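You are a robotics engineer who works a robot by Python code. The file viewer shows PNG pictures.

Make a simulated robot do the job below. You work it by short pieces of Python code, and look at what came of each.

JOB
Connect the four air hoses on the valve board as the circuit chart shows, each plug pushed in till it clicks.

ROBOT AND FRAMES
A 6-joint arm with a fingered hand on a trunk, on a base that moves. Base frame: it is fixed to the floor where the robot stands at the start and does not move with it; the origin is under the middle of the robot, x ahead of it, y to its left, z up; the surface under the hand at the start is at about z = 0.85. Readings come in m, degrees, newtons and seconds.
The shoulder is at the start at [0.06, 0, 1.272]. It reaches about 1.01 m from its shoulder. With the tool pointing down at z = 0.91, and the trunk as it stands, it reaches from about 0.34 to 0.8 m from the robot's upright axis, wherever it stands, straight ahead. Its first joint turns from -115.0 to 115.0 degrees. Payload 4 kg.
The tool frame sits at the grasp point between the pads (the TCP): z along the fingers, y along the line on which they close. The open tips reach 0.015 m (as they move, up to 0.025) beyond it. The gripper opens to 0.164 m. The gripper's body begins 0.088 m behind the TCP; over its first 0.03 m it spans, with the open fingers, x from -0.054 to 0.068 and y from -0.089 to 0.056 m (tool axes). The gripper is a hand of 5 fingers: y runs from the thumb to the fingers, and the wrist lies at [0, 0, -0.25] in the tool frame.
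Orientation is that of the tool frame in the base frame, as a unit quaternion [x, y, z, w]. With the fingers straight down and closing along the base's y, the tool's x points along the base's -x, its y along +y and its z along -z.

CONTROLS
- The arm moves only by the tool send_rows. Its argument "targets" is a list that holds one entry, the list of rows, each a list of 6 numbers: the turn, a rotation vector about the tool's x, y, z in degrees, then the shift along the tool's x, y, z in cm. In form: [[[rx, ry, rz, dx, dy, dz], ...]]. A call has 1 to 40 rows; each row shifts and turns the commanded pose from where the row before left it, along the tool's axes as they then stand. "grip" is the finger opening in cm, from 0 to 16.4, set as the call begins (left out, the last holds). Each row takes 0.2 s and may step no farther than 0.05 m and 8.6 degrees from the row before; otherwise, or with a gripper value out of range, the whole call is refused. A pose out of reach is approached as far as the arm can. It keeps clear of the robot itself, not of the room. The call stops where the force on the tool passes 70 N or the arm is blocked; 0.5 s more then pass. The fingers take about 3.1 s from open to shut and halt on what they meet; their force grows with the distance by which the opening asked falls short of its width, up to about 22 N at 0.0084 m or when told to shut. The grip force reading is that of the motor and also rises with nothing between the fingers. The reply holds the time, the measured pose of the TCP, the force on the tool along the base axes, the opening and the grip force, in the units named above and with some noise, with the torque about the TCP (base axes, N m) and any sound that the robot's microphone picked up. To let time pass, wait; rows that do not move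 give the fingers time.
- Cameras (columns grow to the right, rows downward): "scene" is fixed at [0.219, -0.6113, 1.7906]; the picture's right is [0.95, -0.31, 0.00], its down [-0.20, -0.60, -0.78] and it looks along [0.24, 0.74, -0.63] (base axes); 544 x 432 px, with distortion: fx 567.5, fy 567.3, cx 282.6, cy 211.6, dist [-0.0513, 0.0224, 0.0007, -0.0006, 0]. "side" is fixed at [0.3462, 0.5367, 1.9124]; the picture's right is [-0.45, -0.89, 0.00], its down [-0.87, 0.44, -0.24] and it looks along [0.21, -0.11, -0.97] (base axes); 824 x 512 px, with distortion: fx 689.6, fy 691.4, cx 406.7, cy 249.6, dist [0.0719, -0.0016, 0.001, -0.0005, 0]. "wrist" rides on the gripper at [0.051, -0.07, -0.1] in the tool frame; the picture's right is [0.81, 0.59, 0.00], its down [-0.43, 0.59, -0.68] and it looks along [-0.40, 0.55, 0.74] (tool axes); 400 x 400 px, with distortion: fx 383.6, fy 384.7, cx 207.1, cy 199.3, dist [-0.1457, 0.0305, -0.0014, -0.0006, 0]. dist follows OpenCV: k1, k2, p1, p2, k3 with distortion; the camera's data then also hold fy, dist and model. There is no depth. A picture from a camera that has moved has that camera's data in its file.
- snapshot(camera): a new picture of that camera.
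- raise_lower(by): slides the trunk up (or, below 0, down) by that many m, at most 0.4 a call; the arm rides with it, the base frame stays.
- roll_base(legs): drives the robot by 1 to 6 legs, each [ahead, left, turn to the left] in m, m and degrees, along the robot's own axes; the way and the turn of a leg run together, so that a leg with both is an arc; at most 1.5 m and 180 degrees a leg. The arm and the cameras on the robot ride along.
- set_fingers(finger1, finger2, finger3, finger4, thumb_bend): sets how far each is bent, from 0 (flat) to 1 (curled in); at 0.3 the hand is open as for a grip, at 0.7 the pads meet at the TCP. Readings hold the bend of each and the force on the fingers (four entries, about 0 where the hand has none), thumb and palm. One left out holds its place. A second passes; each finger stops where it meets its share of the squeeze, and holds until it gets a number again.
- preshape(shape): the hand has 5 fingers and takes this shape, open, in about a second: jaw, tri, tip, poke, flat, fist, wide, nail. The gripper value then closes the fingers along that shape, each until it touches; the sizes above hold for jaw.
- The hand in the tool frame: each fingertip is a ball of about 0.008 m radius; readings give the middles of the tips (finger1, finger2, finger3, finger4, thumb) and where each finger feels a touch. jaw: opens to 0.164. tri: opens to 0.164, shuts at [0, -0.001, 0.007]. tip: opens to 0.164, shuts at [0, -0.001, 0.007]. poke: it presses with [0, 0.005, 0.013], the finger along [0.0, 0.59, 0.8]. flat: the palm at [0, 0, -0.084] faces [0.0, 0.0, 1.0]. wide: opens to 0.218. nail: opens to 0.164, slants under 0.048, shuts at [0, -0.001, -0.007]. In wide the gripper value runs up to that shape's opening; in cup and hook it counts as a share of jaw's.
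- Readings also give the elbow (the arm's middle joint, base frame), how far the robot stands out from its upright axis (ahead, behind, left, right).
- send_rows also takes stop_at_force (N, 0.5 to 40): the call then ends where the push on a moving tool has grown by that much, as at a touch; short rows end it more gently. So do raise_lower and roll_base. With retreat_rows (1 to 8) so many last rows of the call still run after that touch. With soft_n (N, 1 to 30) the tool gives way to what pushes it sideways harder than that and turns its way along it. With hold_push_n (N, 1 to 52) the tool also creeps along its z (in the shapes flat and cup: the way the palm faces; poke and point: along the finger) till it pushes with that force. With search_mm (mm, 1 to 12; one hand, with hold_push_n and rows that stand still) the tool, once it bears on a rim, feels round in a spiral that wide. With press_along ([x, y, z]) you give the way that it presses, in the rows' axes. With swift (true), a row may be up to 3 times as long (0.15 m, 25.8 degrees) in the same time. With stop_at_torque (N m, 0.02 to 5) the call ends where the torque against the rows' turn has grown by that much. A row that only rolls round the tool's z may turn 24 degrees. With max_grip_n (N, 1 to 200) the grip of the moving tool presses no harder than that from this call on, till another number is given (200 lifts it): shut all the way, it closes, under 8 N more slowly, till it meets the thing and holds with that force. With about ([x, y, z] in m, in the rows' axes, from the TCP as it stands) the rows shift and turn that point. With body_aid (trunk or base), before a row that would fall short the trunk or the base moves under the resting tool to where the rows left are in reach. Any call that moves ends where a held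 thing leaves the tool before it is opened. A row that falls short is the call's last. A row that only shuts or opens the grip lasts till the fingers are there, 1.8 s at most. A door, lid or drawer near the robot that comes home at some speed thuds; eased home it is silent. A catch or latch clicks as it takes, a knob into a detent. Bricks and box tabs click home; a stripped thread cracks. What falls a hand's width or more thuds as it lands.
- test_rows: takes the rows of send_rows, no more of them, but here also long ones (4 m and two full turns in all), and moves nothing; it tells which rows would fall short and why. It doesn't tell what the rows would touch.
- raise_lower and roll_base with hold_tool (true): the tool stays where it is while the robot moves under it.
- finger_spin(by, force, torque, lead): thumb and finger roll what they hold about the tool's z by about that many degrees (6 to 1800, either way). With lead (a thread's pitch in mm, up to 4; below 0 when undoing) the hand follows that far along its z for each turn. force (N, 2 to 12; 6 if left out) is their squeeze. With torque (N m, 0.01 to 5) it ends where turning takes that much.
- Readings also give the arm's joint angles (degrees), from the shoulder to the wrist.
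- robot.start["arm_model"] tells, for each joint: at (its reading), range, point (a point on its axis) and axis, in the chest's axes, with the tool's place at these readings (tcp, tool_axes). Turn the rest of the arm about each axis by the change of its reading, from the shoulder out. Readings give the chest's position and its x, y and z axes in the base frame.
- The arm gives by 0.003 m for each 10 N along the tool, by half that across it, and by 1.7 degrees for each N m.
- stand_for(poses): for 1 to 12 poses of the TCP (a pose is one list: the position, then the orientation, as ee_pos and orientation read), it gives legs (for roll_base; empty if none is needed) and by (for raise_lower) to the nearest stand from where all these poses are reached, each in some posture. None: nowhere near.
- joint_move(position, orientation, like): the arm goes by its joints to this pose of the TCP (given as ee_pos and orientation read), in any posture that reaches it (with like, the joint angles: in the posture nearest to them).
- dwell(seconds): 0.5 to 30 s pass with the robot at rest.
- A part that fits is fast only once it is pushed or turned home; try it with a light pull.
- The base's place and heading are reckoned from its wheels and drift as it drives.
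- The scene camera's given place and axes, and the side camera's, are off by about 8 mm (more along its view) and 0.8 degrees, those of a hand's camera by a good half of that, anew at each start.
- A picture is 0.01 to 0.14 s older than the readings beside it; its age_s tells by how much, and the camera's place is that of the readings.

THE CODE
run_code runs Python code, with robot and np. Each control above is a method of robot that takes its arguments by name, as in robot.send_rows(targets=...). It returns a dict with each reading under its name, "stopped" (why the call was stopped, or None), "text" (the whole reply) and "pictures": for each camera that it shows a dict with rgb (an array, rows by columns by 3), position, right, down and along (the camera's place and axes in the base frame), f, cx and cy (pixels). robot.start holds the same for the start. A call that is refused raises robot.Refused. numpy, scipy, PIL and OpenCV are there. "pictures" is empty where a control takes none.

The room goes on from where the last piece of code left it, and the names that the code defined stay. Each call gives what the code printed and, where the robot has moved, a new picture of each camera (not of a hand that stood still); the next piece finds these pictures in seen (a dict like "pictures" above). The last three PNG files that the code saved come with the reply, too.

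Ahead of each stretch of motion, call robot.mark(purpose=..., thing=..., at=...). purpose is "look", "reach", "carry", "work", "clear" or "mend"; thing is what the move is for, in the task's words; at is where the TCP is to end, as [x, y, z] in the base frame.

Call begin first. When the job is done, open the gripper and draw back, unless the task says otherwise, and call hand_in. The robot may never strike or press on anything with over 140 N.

Request:
begin()

```text
The code runs in /workdir/runs/start0.
t: 0.0
ee_pos: [0.4676, 0.3381, 1.1825]
orientation: [0.0, 1.0, 0.0, 0.0]
ft_force: [0.3, -0.6, -0.5]
ft_torque: [-0.01, 0.0, 0.02]
finger_gap: 0.164
grasp_force: 0.0
shape: jaw
bend: [0.3, 0.3, 0.3, 0.3, 0.3]
finger forces: [0.0, 0.1, 0.0, 0.0, 0.0, 0.0]
fingertips: [[0.0854, -0.0283, 0.007], [0.0528, 0.0725, 0.0074], [-0.0533, 0.0724, 0.0069], [-0.0852, -0.0281, 0.0069], [-0.0008, -0.0901, 0.0071]]
joint angles: [-39.5, 19.2, 0.0, 99.3, 0.0, 61.4, -50.5]
elbow: [0.1763, 0.097, 1.5937]
trunk travel left (down, up): [-0.8, 0.19]
robot x, y, heading: [0.0017, 0.002, 0.0]
stands out: [0.565, 0.308, 0.422, 0.308]
chest position: [0.0026, 0.0023, 1.2716]
chest axes: [[1.0, 0.0, -0.001], [0.0, 1.0, -0.002], [0.001, 0.002, 1.0]]
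at 0 s; pictures: scene, wrist, side
```

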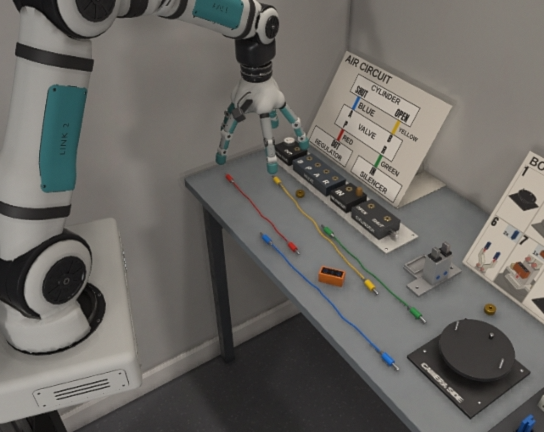

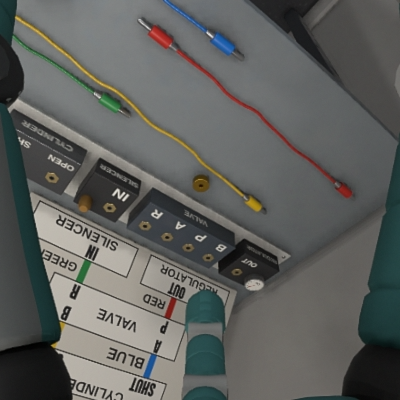

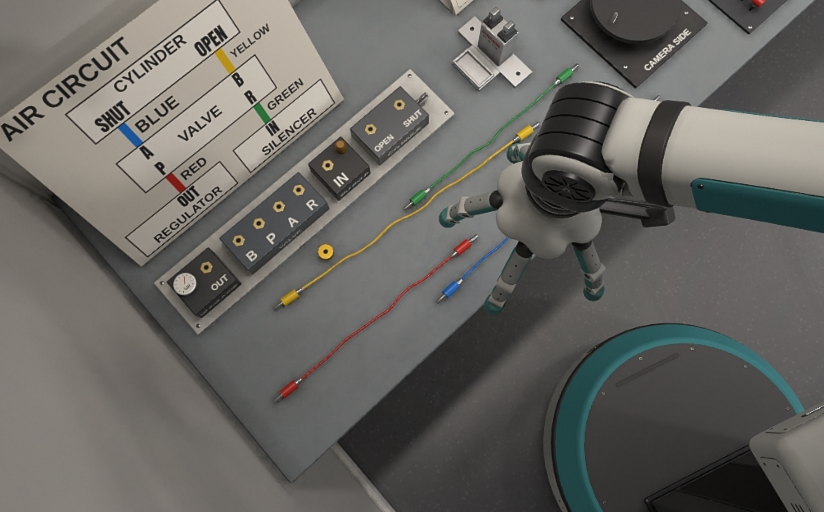

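```python
import cv2, numpy as np
from PIL import Image
print(robot.start.keys())
for k,v in robot.start.items():
    if k not in('pictures','text'): print(k,v)
P=robot.start['pictures']
for k,p in P.items():
    print(k,{a:b for a,b in p.items() if a!='rgb'})
def up(img,box,s,name):
    x0,y0,x1,y1=box
    c=img[y0:y1,x0:x1]
    c=cv2.resize(c,None,fx=s,fy=s,interpolation=cv2.INTER_CUBIC)
    Image.fromarray(c).save(name)
up(P['side']['rgb'],(0,0,480,360),3,'a.png')
up(P['scene']['rgb'],(170,30,500,400),3,'b.png')
up(P['wrist']['rgb'],(0,0,400,400),3,'c.png')
```

```text
dict_keys(['stopped', 'text', 't', 'ee_pos', 'orientation', 'ft_force', 'ft_torque', 'finger_gap', 'grasp_force', 'shape', 'bend', 'finger forces', 'fingertips', 'joint angles', 'elbow', 'trunk travel left (down, up)', 'robot x, y, heading', 'stands out', 'chest position', 'chest axes', 'pictures', 'arm_model'])
stopped None
t 0.0
ee_pos [0.4676, 0.3381, 1.1825]
orientation [0.0, 1.0, 0.0, 0.0]
ft_force [0.3, -0.6, -0.5]
ft_torque [-0.01, 0.0, 0.02]
finger_gap 0.164
grasp_force 0.0
shape jaw
bend [0.3, 0.3, 0.3, 0.3, 0.3]
finger forces [0.0, 0.1, 0.0, 0.0, 0.0, 0.0]
fingertips [[0.0854, -0.0283, 0.007], [0.0528, 0.0725, 0.0074], [-0.0533, 0.0724, 0.0069], [-0.0852, -0.0281, 0.0069], [-0.0008, -0.0901, 0.0071]]
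joint angles [-39.5, 19.2, 0.0, 99.3, 0.0, 61.4, -50.5]
elbow [0.1763, 0.097, 1.5937]
trunk travel left (down, up) [-0.8, 0.19]
robot x, y, heading [0.0017, 0.002, 0.0]
stands out [0.565, 0.308, 0.422, 0.308]
chest position [0.0026, 0.0023, 1.2716]
chest axes [[1.0, 0.0, -0.001], [0.0, 1.0, -0.002], [0.001, 0.002, 1.0]]
arm_model {'at': [-39.5, 19.2, 0.0, 99.29, -0.01, 61.45, -50.45], 'range': [[-112.0, 112.0], [-18.0, 155.0], [0.0, 0.0], [2.0, 147.0], [-164.0, 164.0], [-81.0, 81.0], [-172.0, 172.0]], 'point': [[0.0588, -0.0023, -0.0996], [0.0587, -0.0025, 0.0004], [0.0854, 0.0194, 0.1004], [0.1763, 0.094, 0.321], [0.2784, 0.1782, 0.2938], [0.4649, 0.3322, 0.1632], [0.4651, 0.3323, 0.0932]], 'axis': [[0.001, 0.002, -1.0], [-0.6361, 0.7716, 0.0009], [0.0, 0.0, 0.0], [-0.6361, 0.7716, 0.0009], [0.6787, 0.56, -0.4752], [-0.6361, 0.7716, 0.0007], [0.002, 0.0025, -1.0]], 'slides': [False, False, False, False, False, False, False], 'tcp': [0.4654, 0.3328, -0.0868], 'tool_axes': [[-1.0, 0.0007, -0.002], [0.0007, 1.0, 0.0025], [0.002, 0.0025, -1.0]]}
scene {'position': array([ 0.219 , -0.6113,  1.7906]), 'right': array([ 0.95  , -0.3121,  0.    ]), 'down': array([-0.197 , -0.5997, -0.7756]), 'along': array([ 0.2421,  0.7368, -0.6313]), 'f': 567.5, 'cx': 282.6, 'cy': 211.6, 'fy': 567.3, 'dist': array([-0.0513,  0.0224,  0.0007, -0.0006,  0.    ]), 'model': 'radial', 'age_s': 0.103}
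wrist {'position': array([0.4184, 0.268 , 1.2846]), 'right': array([-8.074e-01,  5.900e-01,  7.000e-04]), 'down': array([0.4345, 0.5938, 0.6771]), 'along': array([ 0.399 ,  0.547 , -0.7359]), 'f': 383.6, 'cx': 207.1, 'cy': 199.3, 'fy': 384.7, 'dist': array([-0.1457,  0.0305, -0.0014, -0.0006,  0.    ]), 'model': 'radial', 'age_s': 0.093}
side {'position': array([0.3462, 0.5367, 1.9124]), 'right': array([-0.4494, -0.8933,  0.    ]), 'down': array([-0.8676,  0.4364, -0.2384]), 'along': array([ 0.213 , -0.1071, -0.9712]), 'f': 689.6, 'cx': 406.7, 'cy': 249.6, 'fy': 691.4, 'dist': array([ 0.0719, -0.0016,  0.001 , -0.0005,  0.    ]), 'model': 'radial', 'age_s': 0.116}
at 0 s; pictures: a.png, b.png, c.png
```

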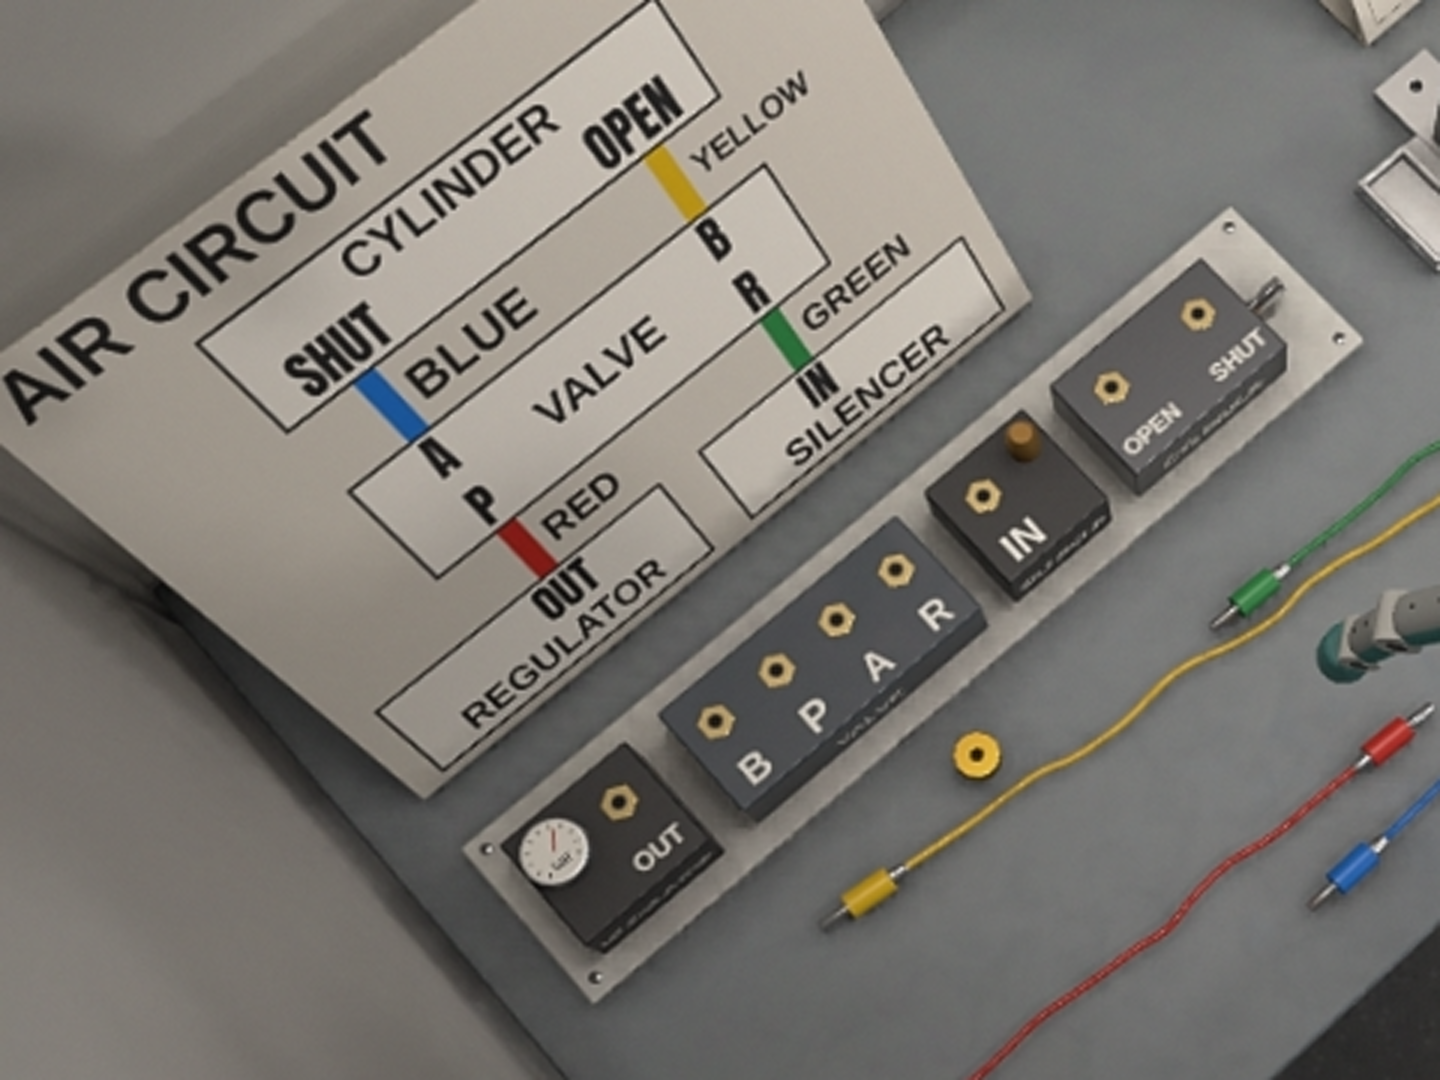

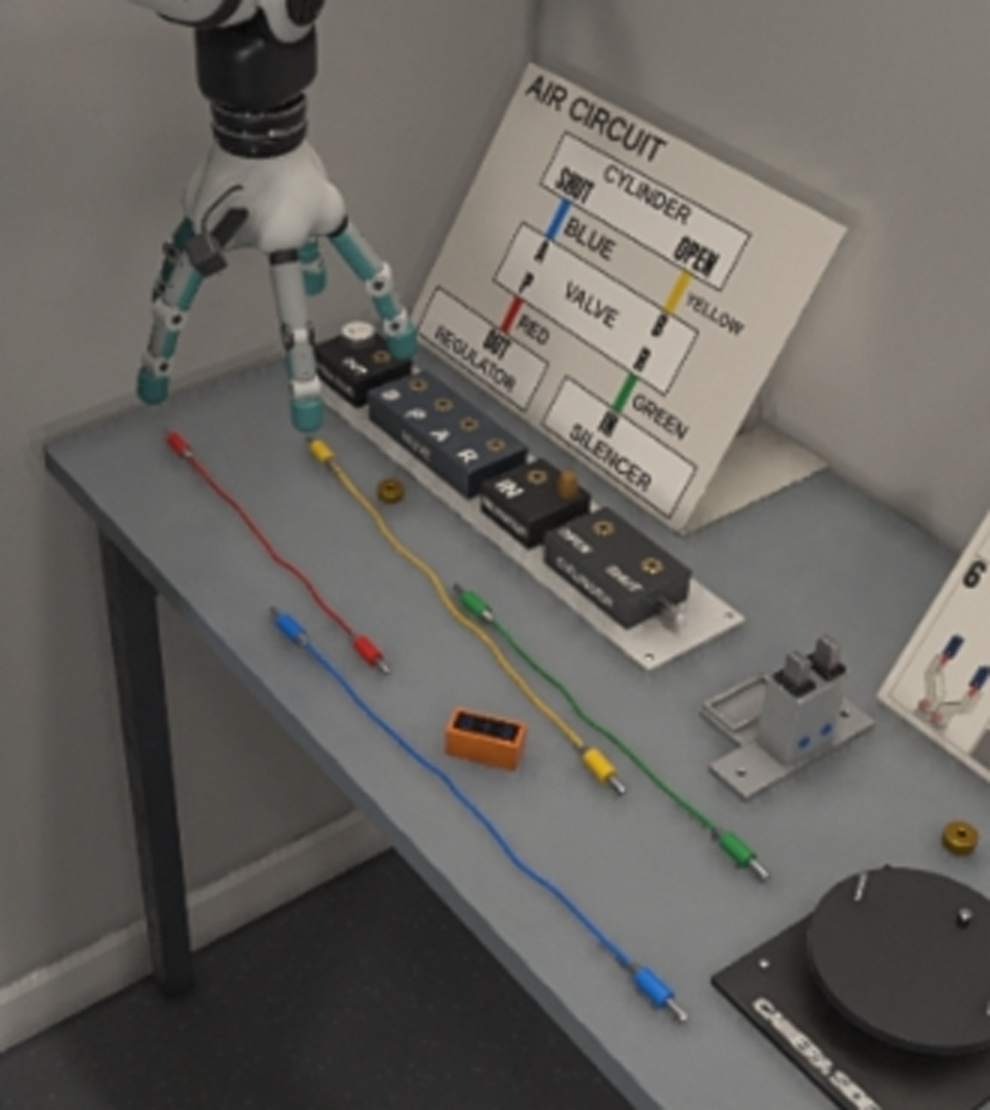

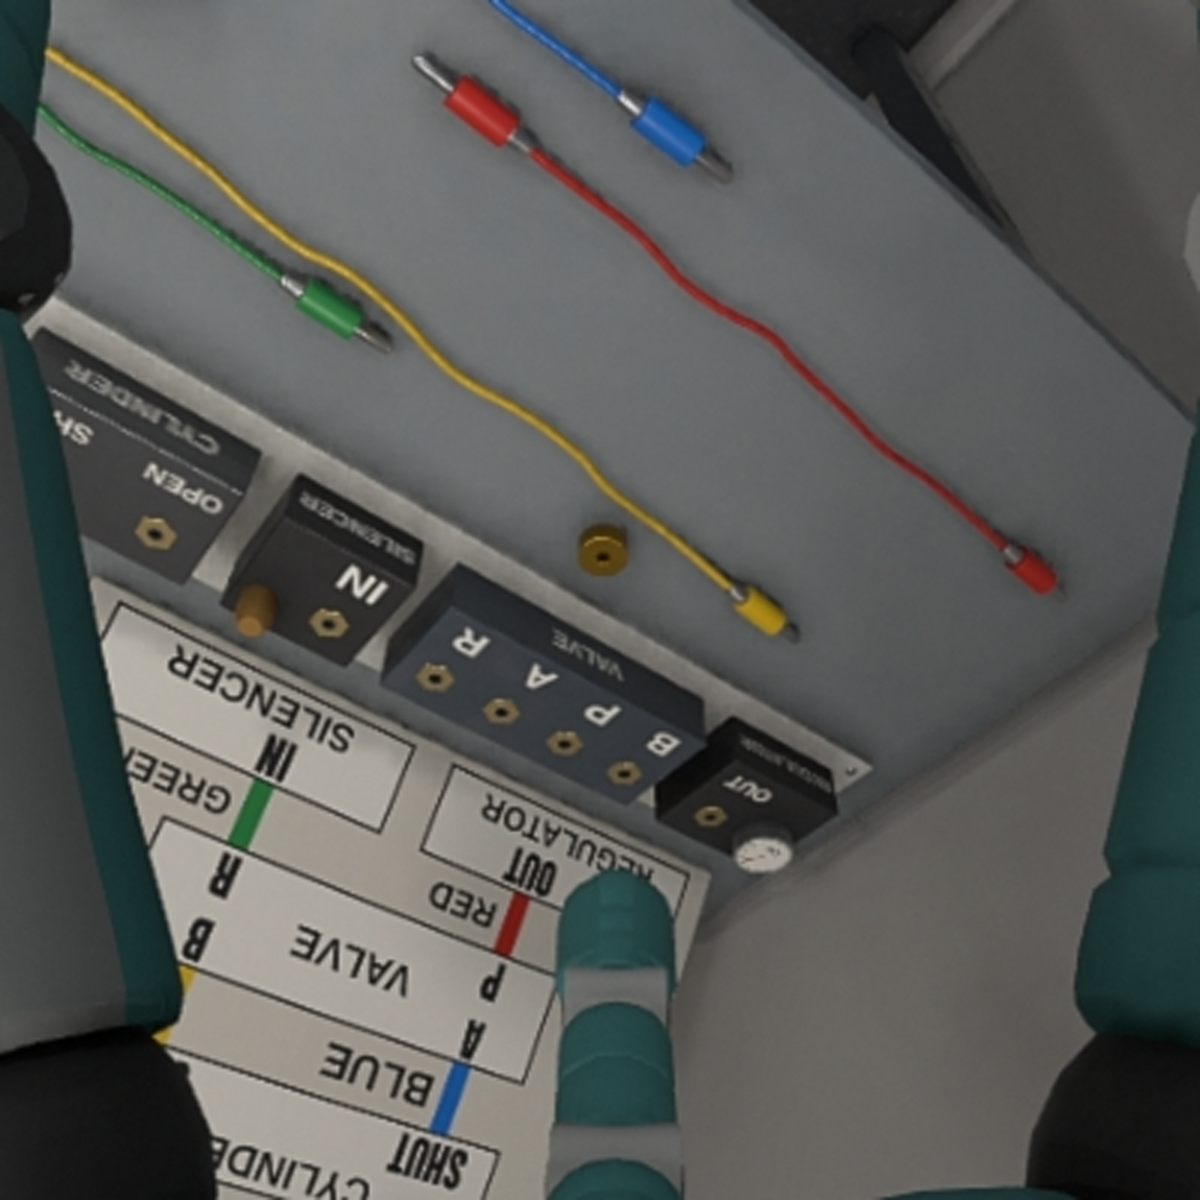

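```python
from scipy.spatial.transform import Rotation as Rot
from scipy.optimize import least_squares
np.set_printoptions(precision=4,suppress=True,linewidth=160)
def snap(cam,n=4):
    ims=[];p=None
    for i in range(n):
        r=robot.snapshot(camera=cam); p=dict(r['pictures'][cam]); ims.append(p['rgb'].astype(np.float32))
    p['rgb']=np.clip(np.mean(ims,0)+0.5,0,255).astype(np.uint8); p['r']={k:v for k,v in r.items() if k!='pictures'}
    return p
S0={c:snap(c,6) for c in('scene','side','wrist')}
print(S0['wrist']['r'])
def grid(img,box,s,name,step=10,pts=None):
    x0,y0,x1,y1=box
    c=img[y0:y1,x0:x1]
    c=cv2.resize(c,None,fx=s,fy=s,interpolation=cv2.INTER_CUBIC).copy()
    for x in range((x0//step+1)*step,x1,step):
        X=int((x-x0+0.5)*s); cv2.line(c,(X,0),(X,8),(255,255,0),1); cv2.putText(c,str(x),(X-12,20),0,0.35,(255,255,0),1)
    for y in range((y0//step+1)*step,y1,step):
        Y=int((y-y0+0.5)*s); cv2.line(c,(0,Y),(8,Y),(255,255,0),1); cv2.putText(c,str(y),(10,Y+4),0,0.35,(255,255,0),1)
    if pts is not None:
        for q in pts:
            X=int(round((q[0]-x0+0.5)*s));Y=int(round((q[1]-y0+0.5)*s))
            cv2.drawMarker(c,(X,Y),(255,0,255),cv2.MARKER_CROSS,9,1)
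    if name: Image.fromarray(c).save(name)
    return c
grid(S0['side']['rgb'],(140,140,380,350),6,'a.png')
grid(S0['side']['rgb'],(380,40,680,330),4,'b.png')
grid(S0['scene']['rgb'],(200,110,440,280),6,'c.png')
```

```text
{'stopped': None, 'text': 'taken', 'taken': ''}
at 0 s; pictures: a.png, b.png, c.png
```

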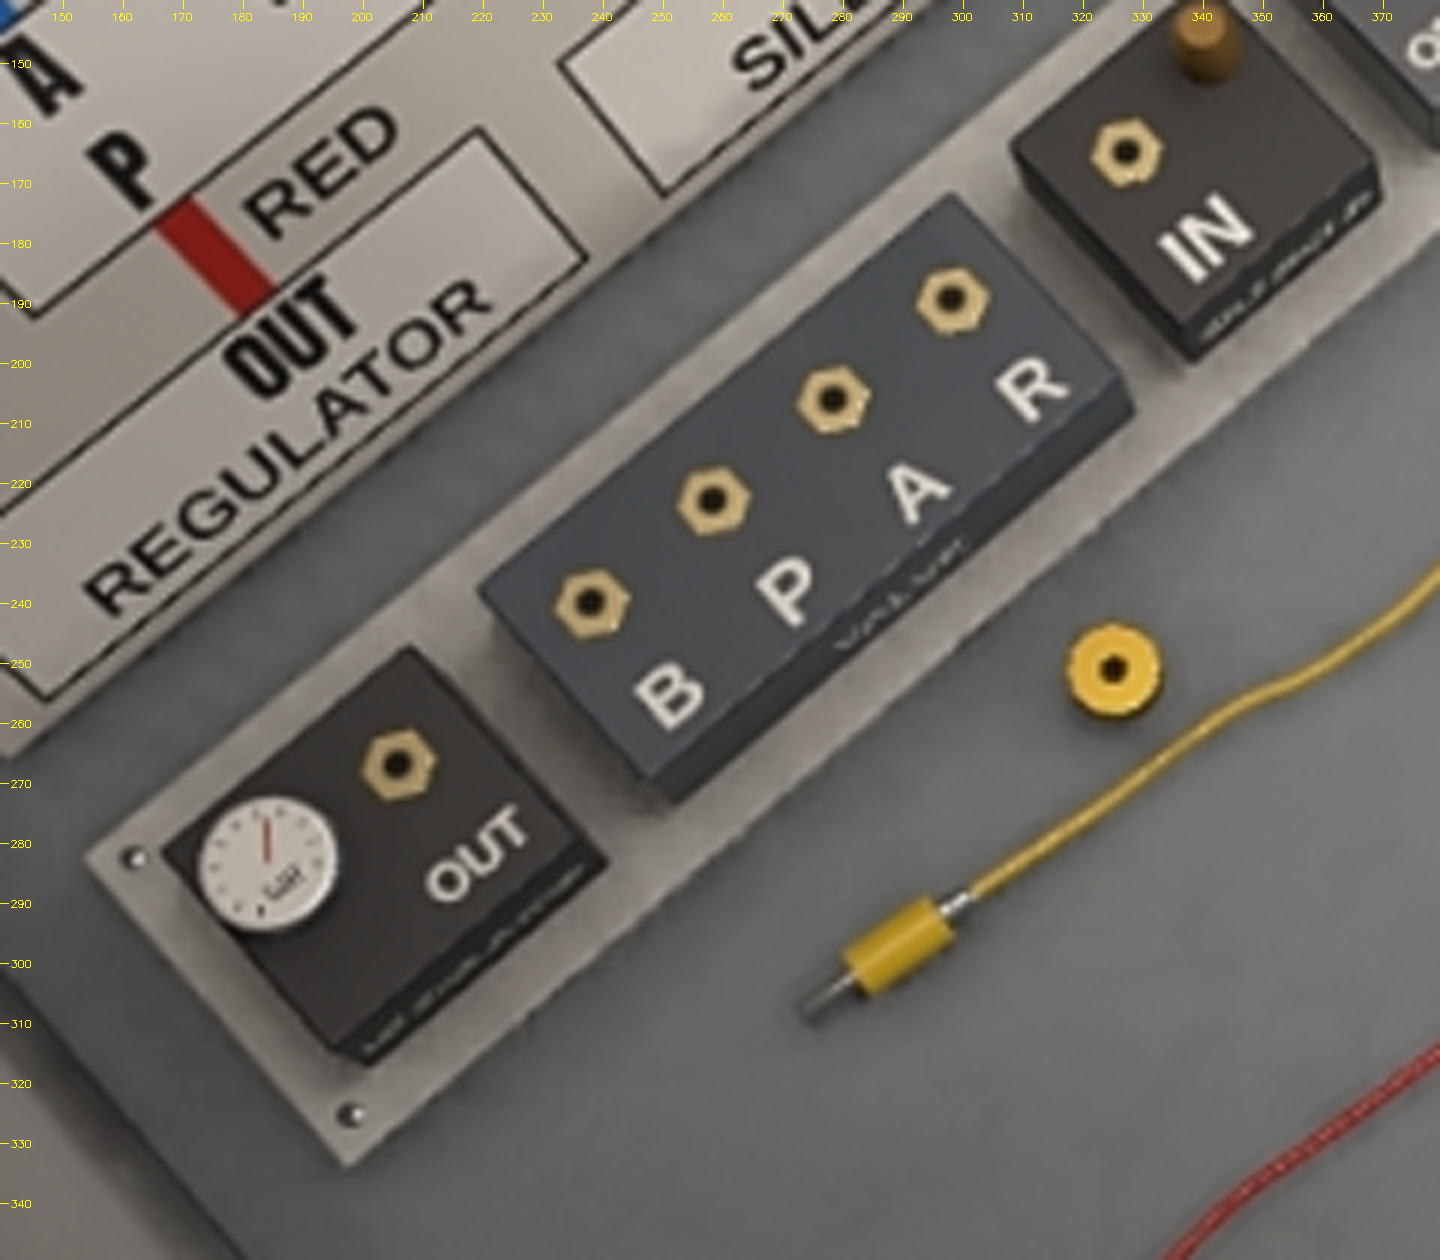

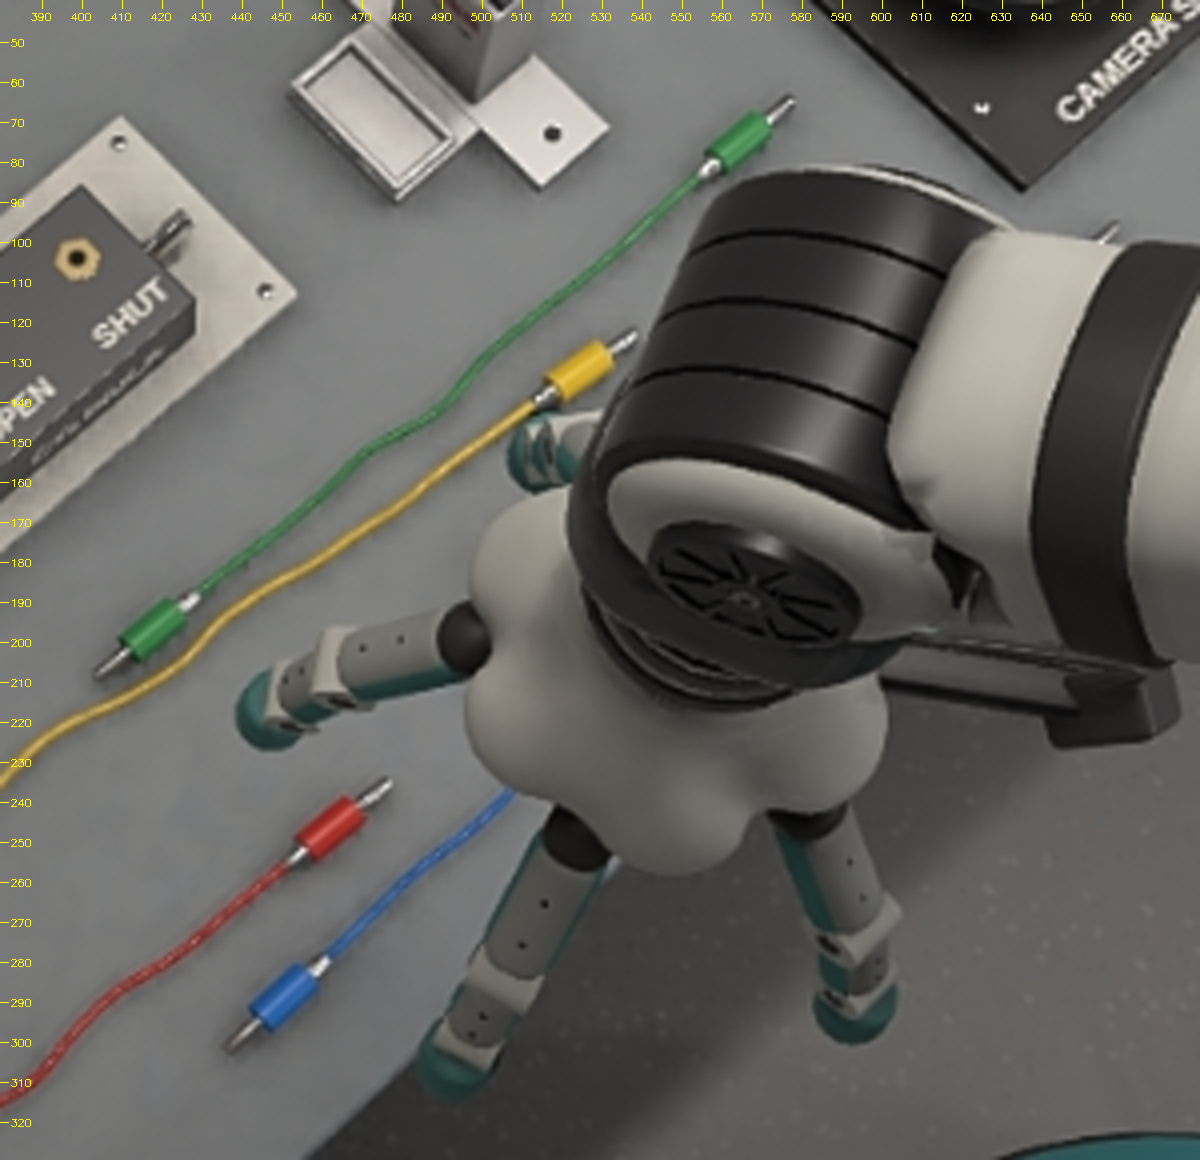

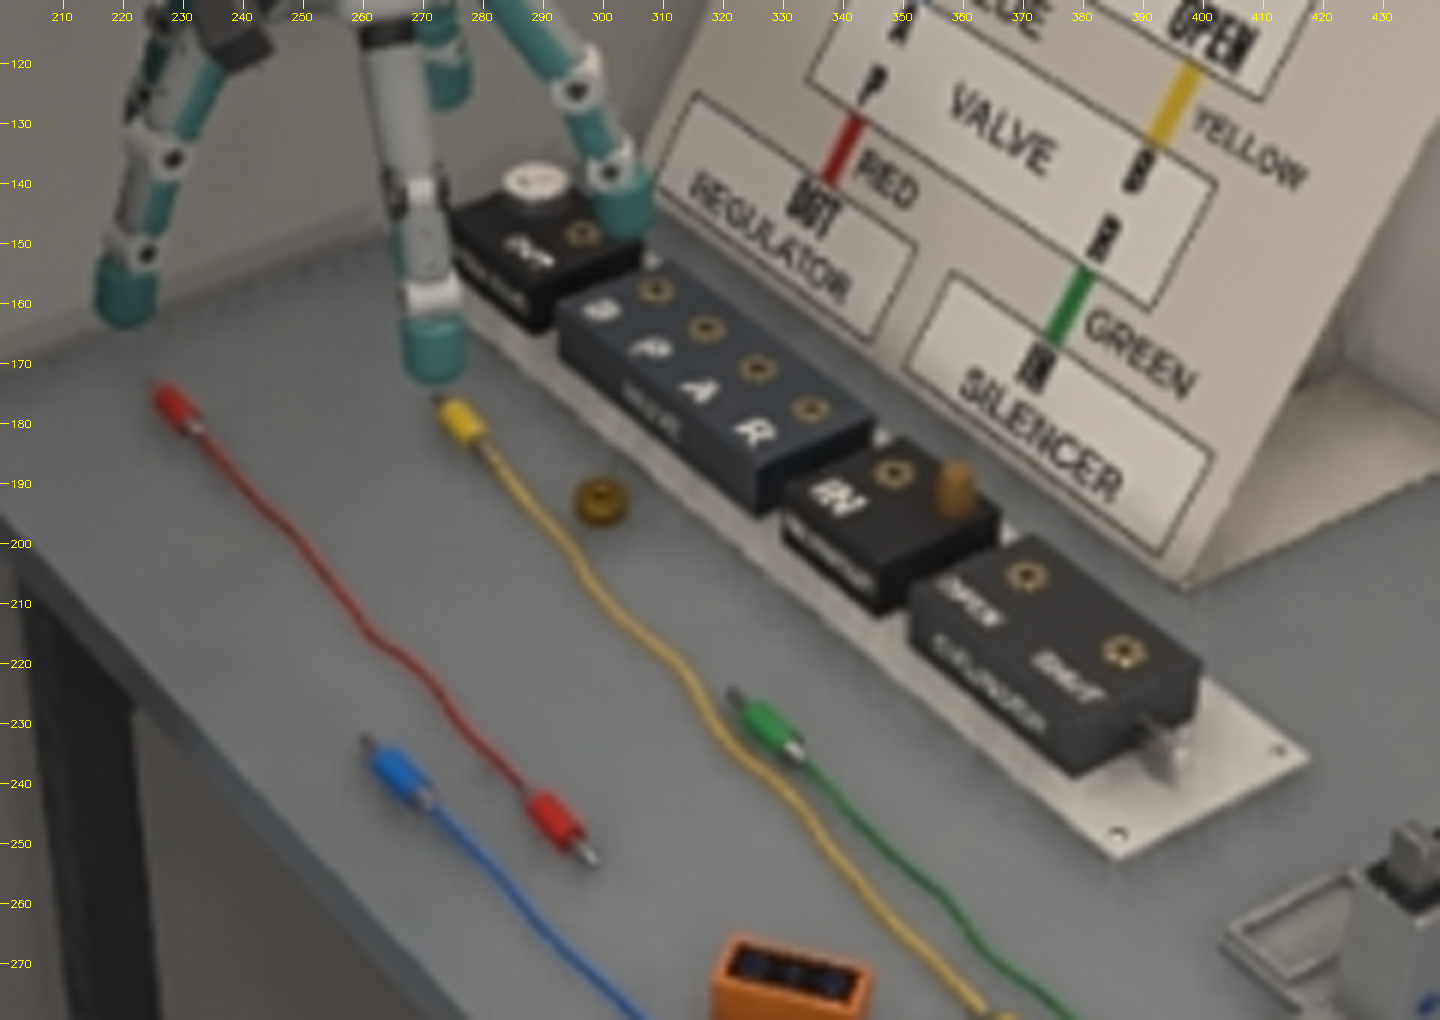

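```python
def camK(p): return np.array([[p['f'],0,p['cx']],[0,p['fy'],p['cy']],[0,0,1.]])
def camR(p):
    M=np.array([p['right'],p['down'],p['along']],float); u,s,vt=np.linalg.svd(M); return u@vt   # world->cam
def proj(p,X,R=None,C=None):
    X=np.atleast_2d(np.array(X,float)); R=camR(p) if R is None else R; C=p['position'] if C is None else C
    Y=(X-C)@R.T; x=Y[:,0]/Y[:,2]; y=Y[:,1]/Y[:,2]; k1,k2,p1,p2,k3=p['dist']; r2=x*x+y*y
    d=1+k1*r2+k2*r2*r2+k3*r2**3
    xd=x*d+2*p1*x*y+p2*(r2+2*x*x); yd=y*d+p1*(r2+2*y*y)+2*p2*x*y
    return np.c_[p['f']*xd+p['cx'],p['fy']*yd+p['cy']]
def ray(p,uv,R=None):
    R=camR(p) if R is None else R
    q=cv2.undistortPointsIter(np.array(uv,float).reshape(-1,1,2),camK(p),np.array(p['dist'],float),None,None,(3,50,1e-10)).reshape(-1,2)
    d=np.c_[q,np.ones(len(q))]@R
    return d/np.linalg.norm(d,axis=1,keepdims=True)
def onz(p,uv,z):
    d=ray(p,uv); C=p['position']; return C+d*((z-C[2])/d[:,2])[:,None]
def tri(obs):
    A=np.zeros((3,3));b=np.zeros(3)
    for p,uv in obs:
        d=ray(p,uv)[0];M=np.eye(3)-np.outer(d,d);A+=M;b+=M@p['position']
    X=np.linalg.solve(A,b)
    return X,[proj(p,X)[0]-uv for p,uv in obs]
def brass(img,uv,r):
    # centroid of the brass hexagon (filled)
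    s=8;x0=int(uv[0])-r;y0=int(uv[1])-r
    c=cv2.resize(img[y0:y0+2*r+1,x0:x0+2*r+1].astype(np.float32),None,fx=s,fy=s,interpolation=cv2.INTER_CUBIC)
    g=c[...,0]-c[...,2]*0.6
    bg=np.median(np.r_[g[0],g[-1],g[:,0],g[:,-1]]); th=bg+0.45*(np.percentile(g,95)-bg)
    m=(g>th).astype(np.uint8)
    cs,_=cv2.findContours(m,cv2.RETR_EXTERNAL,cv2.CHAIN_APPROX_NONE)
    k=max(cs,key=cv2.contourArea); k=cv2.convexHull(k); M=cv2.moments(k)
    return np.array([x0+(M['m10']/M['m00']+0.5)/s-0.5,y0+(M['m01']/M['m00']+0.5)/s-0.5])
SN=['OUT','B','P','A','R','IN','OPEN','SHUT']
g_side=[(206,267),(238,240),(258,223),(278,206),(298,189),(327,165),(370,129),(399,104)]
g_scene=[(296.5,148.3),(309,157.7),(317.3,164),(326,170.7),(334.6,177.6),(348.4,188.2),(370.6,205.4),(386.6,218)]
g_wr=[(236.5,272),(207.5,257.5),(188,247.5),(166.5,236.7),(144.7,225.5),(109.3,207.3),(51.5,177.5),None]
O={}
for i,n in enumerate(SN):
    O[n]={'side':brass(S0['side']['rgb'],g_side[i],9),'scene':brass(S0['scene']['rgb'],g_scene[i],5)}
    if g_wr[i]: O[n]['wrist']=brass(S0['wrist']['rgb'],g_wr[i],9)
    X,e=tri([(S0[c],uv) for c,uv in O[n].items()])
    print(n,O[n],X,np.array(e).round(1).tolist())
grid(S0['wrist']['rgb'],(0,0,400,320),3,'a.png',20,[O[n]['wrist'] for n in SN[:-1]])
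grid(S0['scene']['rgb'],(280,230,470,400),6,'b.png')
```

```text
OUT {'side': array([206.0354, 267.0169]), 'scene': array([296.582 , 148.5658]), 'wrist': array([236.3529, 271.5557])} [0.6858 0.7067 0.8953] [[-2.2, -2.6], [-3.0, -1.6], [-3.6, -3.9]]
B {'side': array([238.2017, 240.1728]), 'scene': array([308.9373, 157.9729]), 'wrist': array([207.6741, 257.2035])} [0.7025 0.6481 0.8954] [[-2.6, -2.4], [-3.0, -1.4], [-4.0, -3.9]]
P {'side': array([258.4653, 223.0801]), 'scene': array([317.3145, 164.4363]), 'wrist': array([187.7521, 247.1824])} [0.7135 0.6105 0.8949] [[-2.8, -2.2], [-3.1, -1.3], [-4.3, -4.0]]
A {'side': array([278.4429, 206.2139]), 'scene': array([325.8994, 170.9357]), 'wrist': array([166.6394, 236.6157])} [0.7245 0.5727 0.895 ] [[-3.0, -2.1], [-3.1, -1.1], [-4.5, -3.9]]
R {'side': array([298.2949, 189.6602]), 'scene': array([334.7335, 177.8805]), 'wrist': array([144.5368, 225.3067])} [0.7353 0.5349 0.8946] [[-3.3, -1.9], [-3.1, -1.0], [-4.8, -4.1]]
IN {'side': array([327.3333, 164.9612]), 'scene': array([348.5489, 188.4754]), 'wrist': array([109.1504, 207.2589])} [0.7518 0.4782 0.8944] [[-3.7, -1.6], [-3.1, -0.8], [-5.2, -4.1]]
OPEN {'side': array([370.1015, 128.8419]), 'scene': array([370.6841, 205.5602]), 'wrist': array([ 51.42  , 177.2051])} [0.7766 0.3929 0.8937] [[-4.3, -1.4], [-3.0, -0.4], [-6.0, -4.2]]
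SHUT {'side': array([398.9344, 104.3258]), 'scene': array([386.8584, 218.1759])} [0.793  0.3273 0.8955] [[-0.8, -3.1], [-1.9, 0.8]]
at 0 s; pictures: a.png, b.png
```

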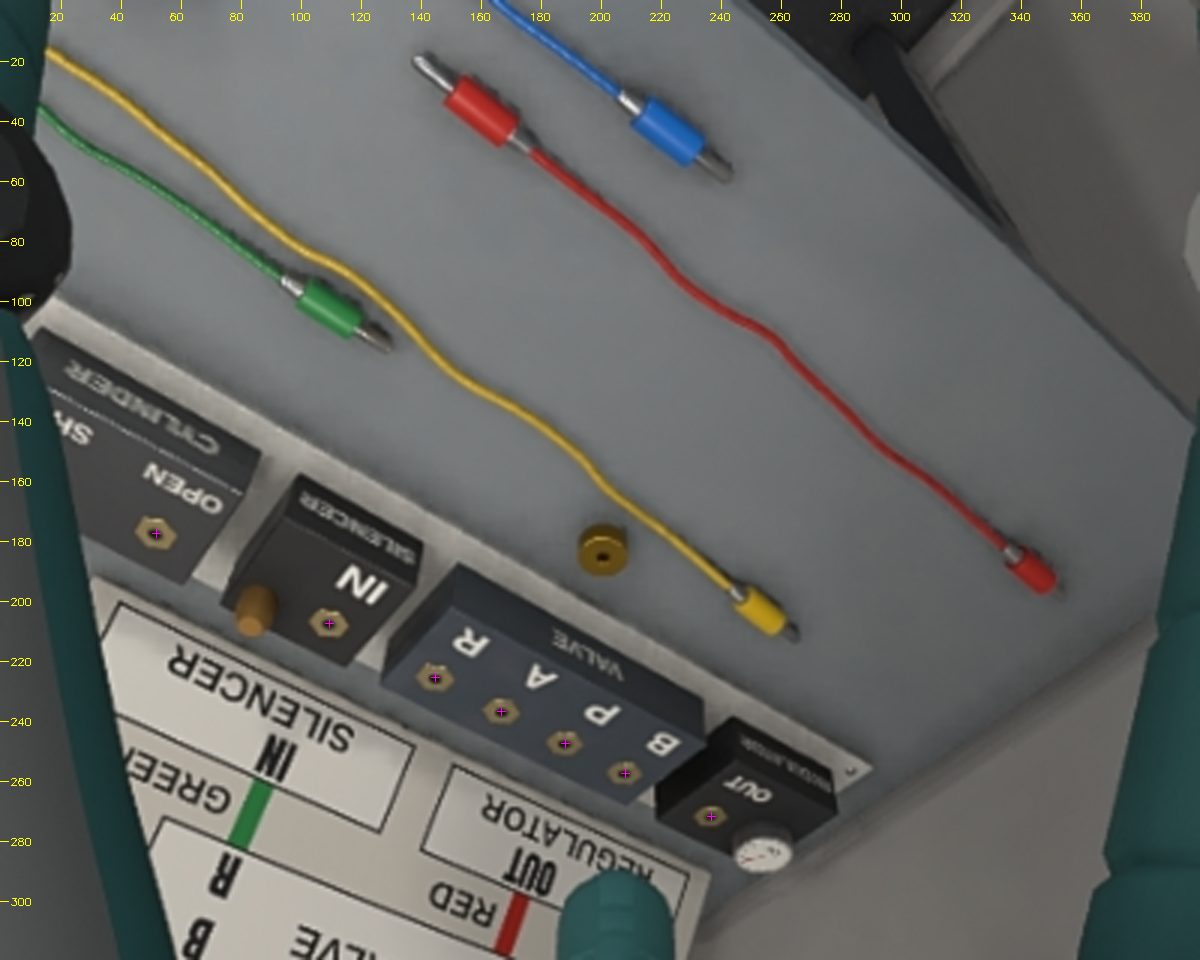

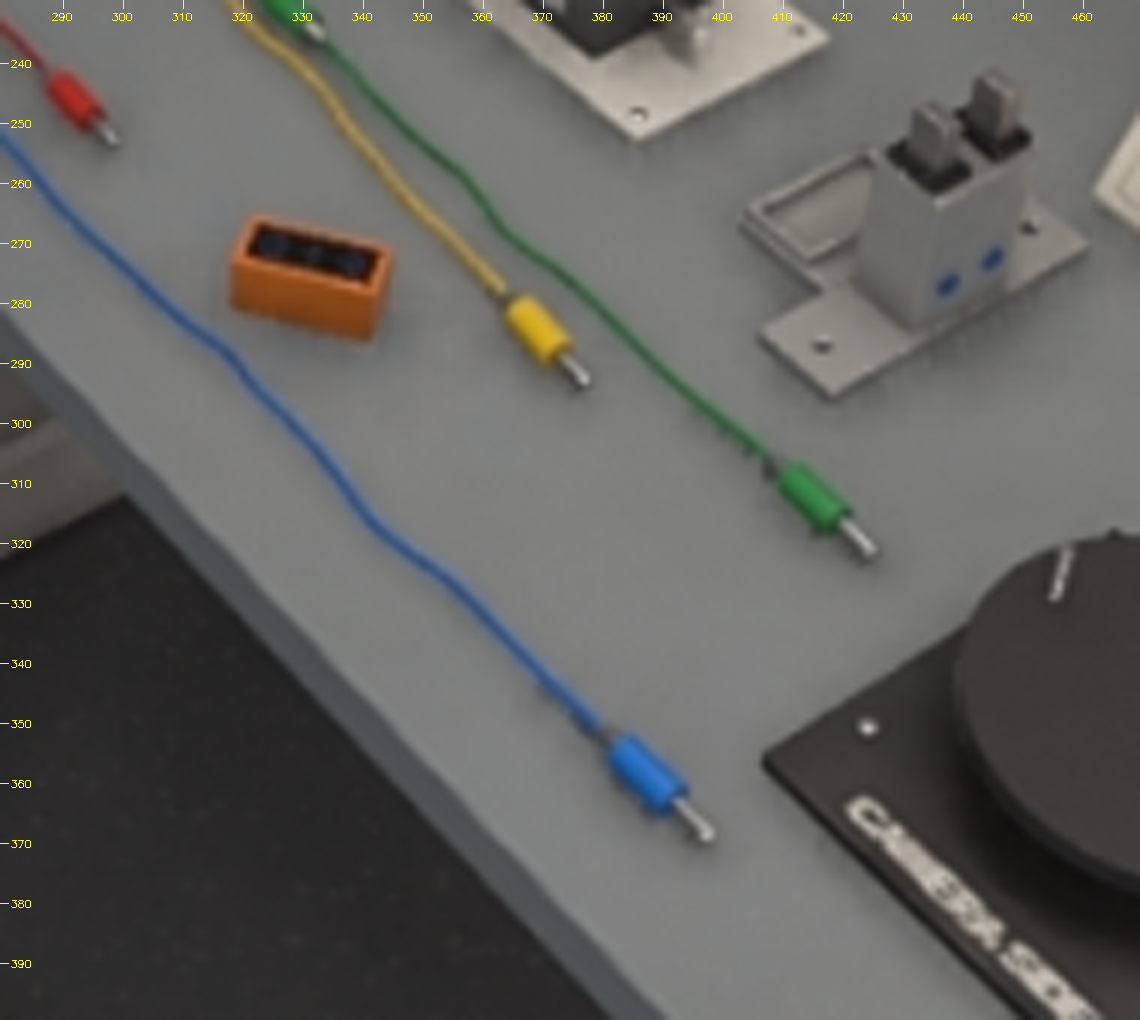

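```python
grid(S0['scene']['rgb'],(205,30,320,185),8,'a.png')
grid(S0['side']['rgb'],(425,130,690,330),5,'b.png')
grid(S0['side']['rgb'],(0,150,420,512),3,'c.png',20)
```

```text
at 0 s; pictures: a.png, b.png, c.png
```

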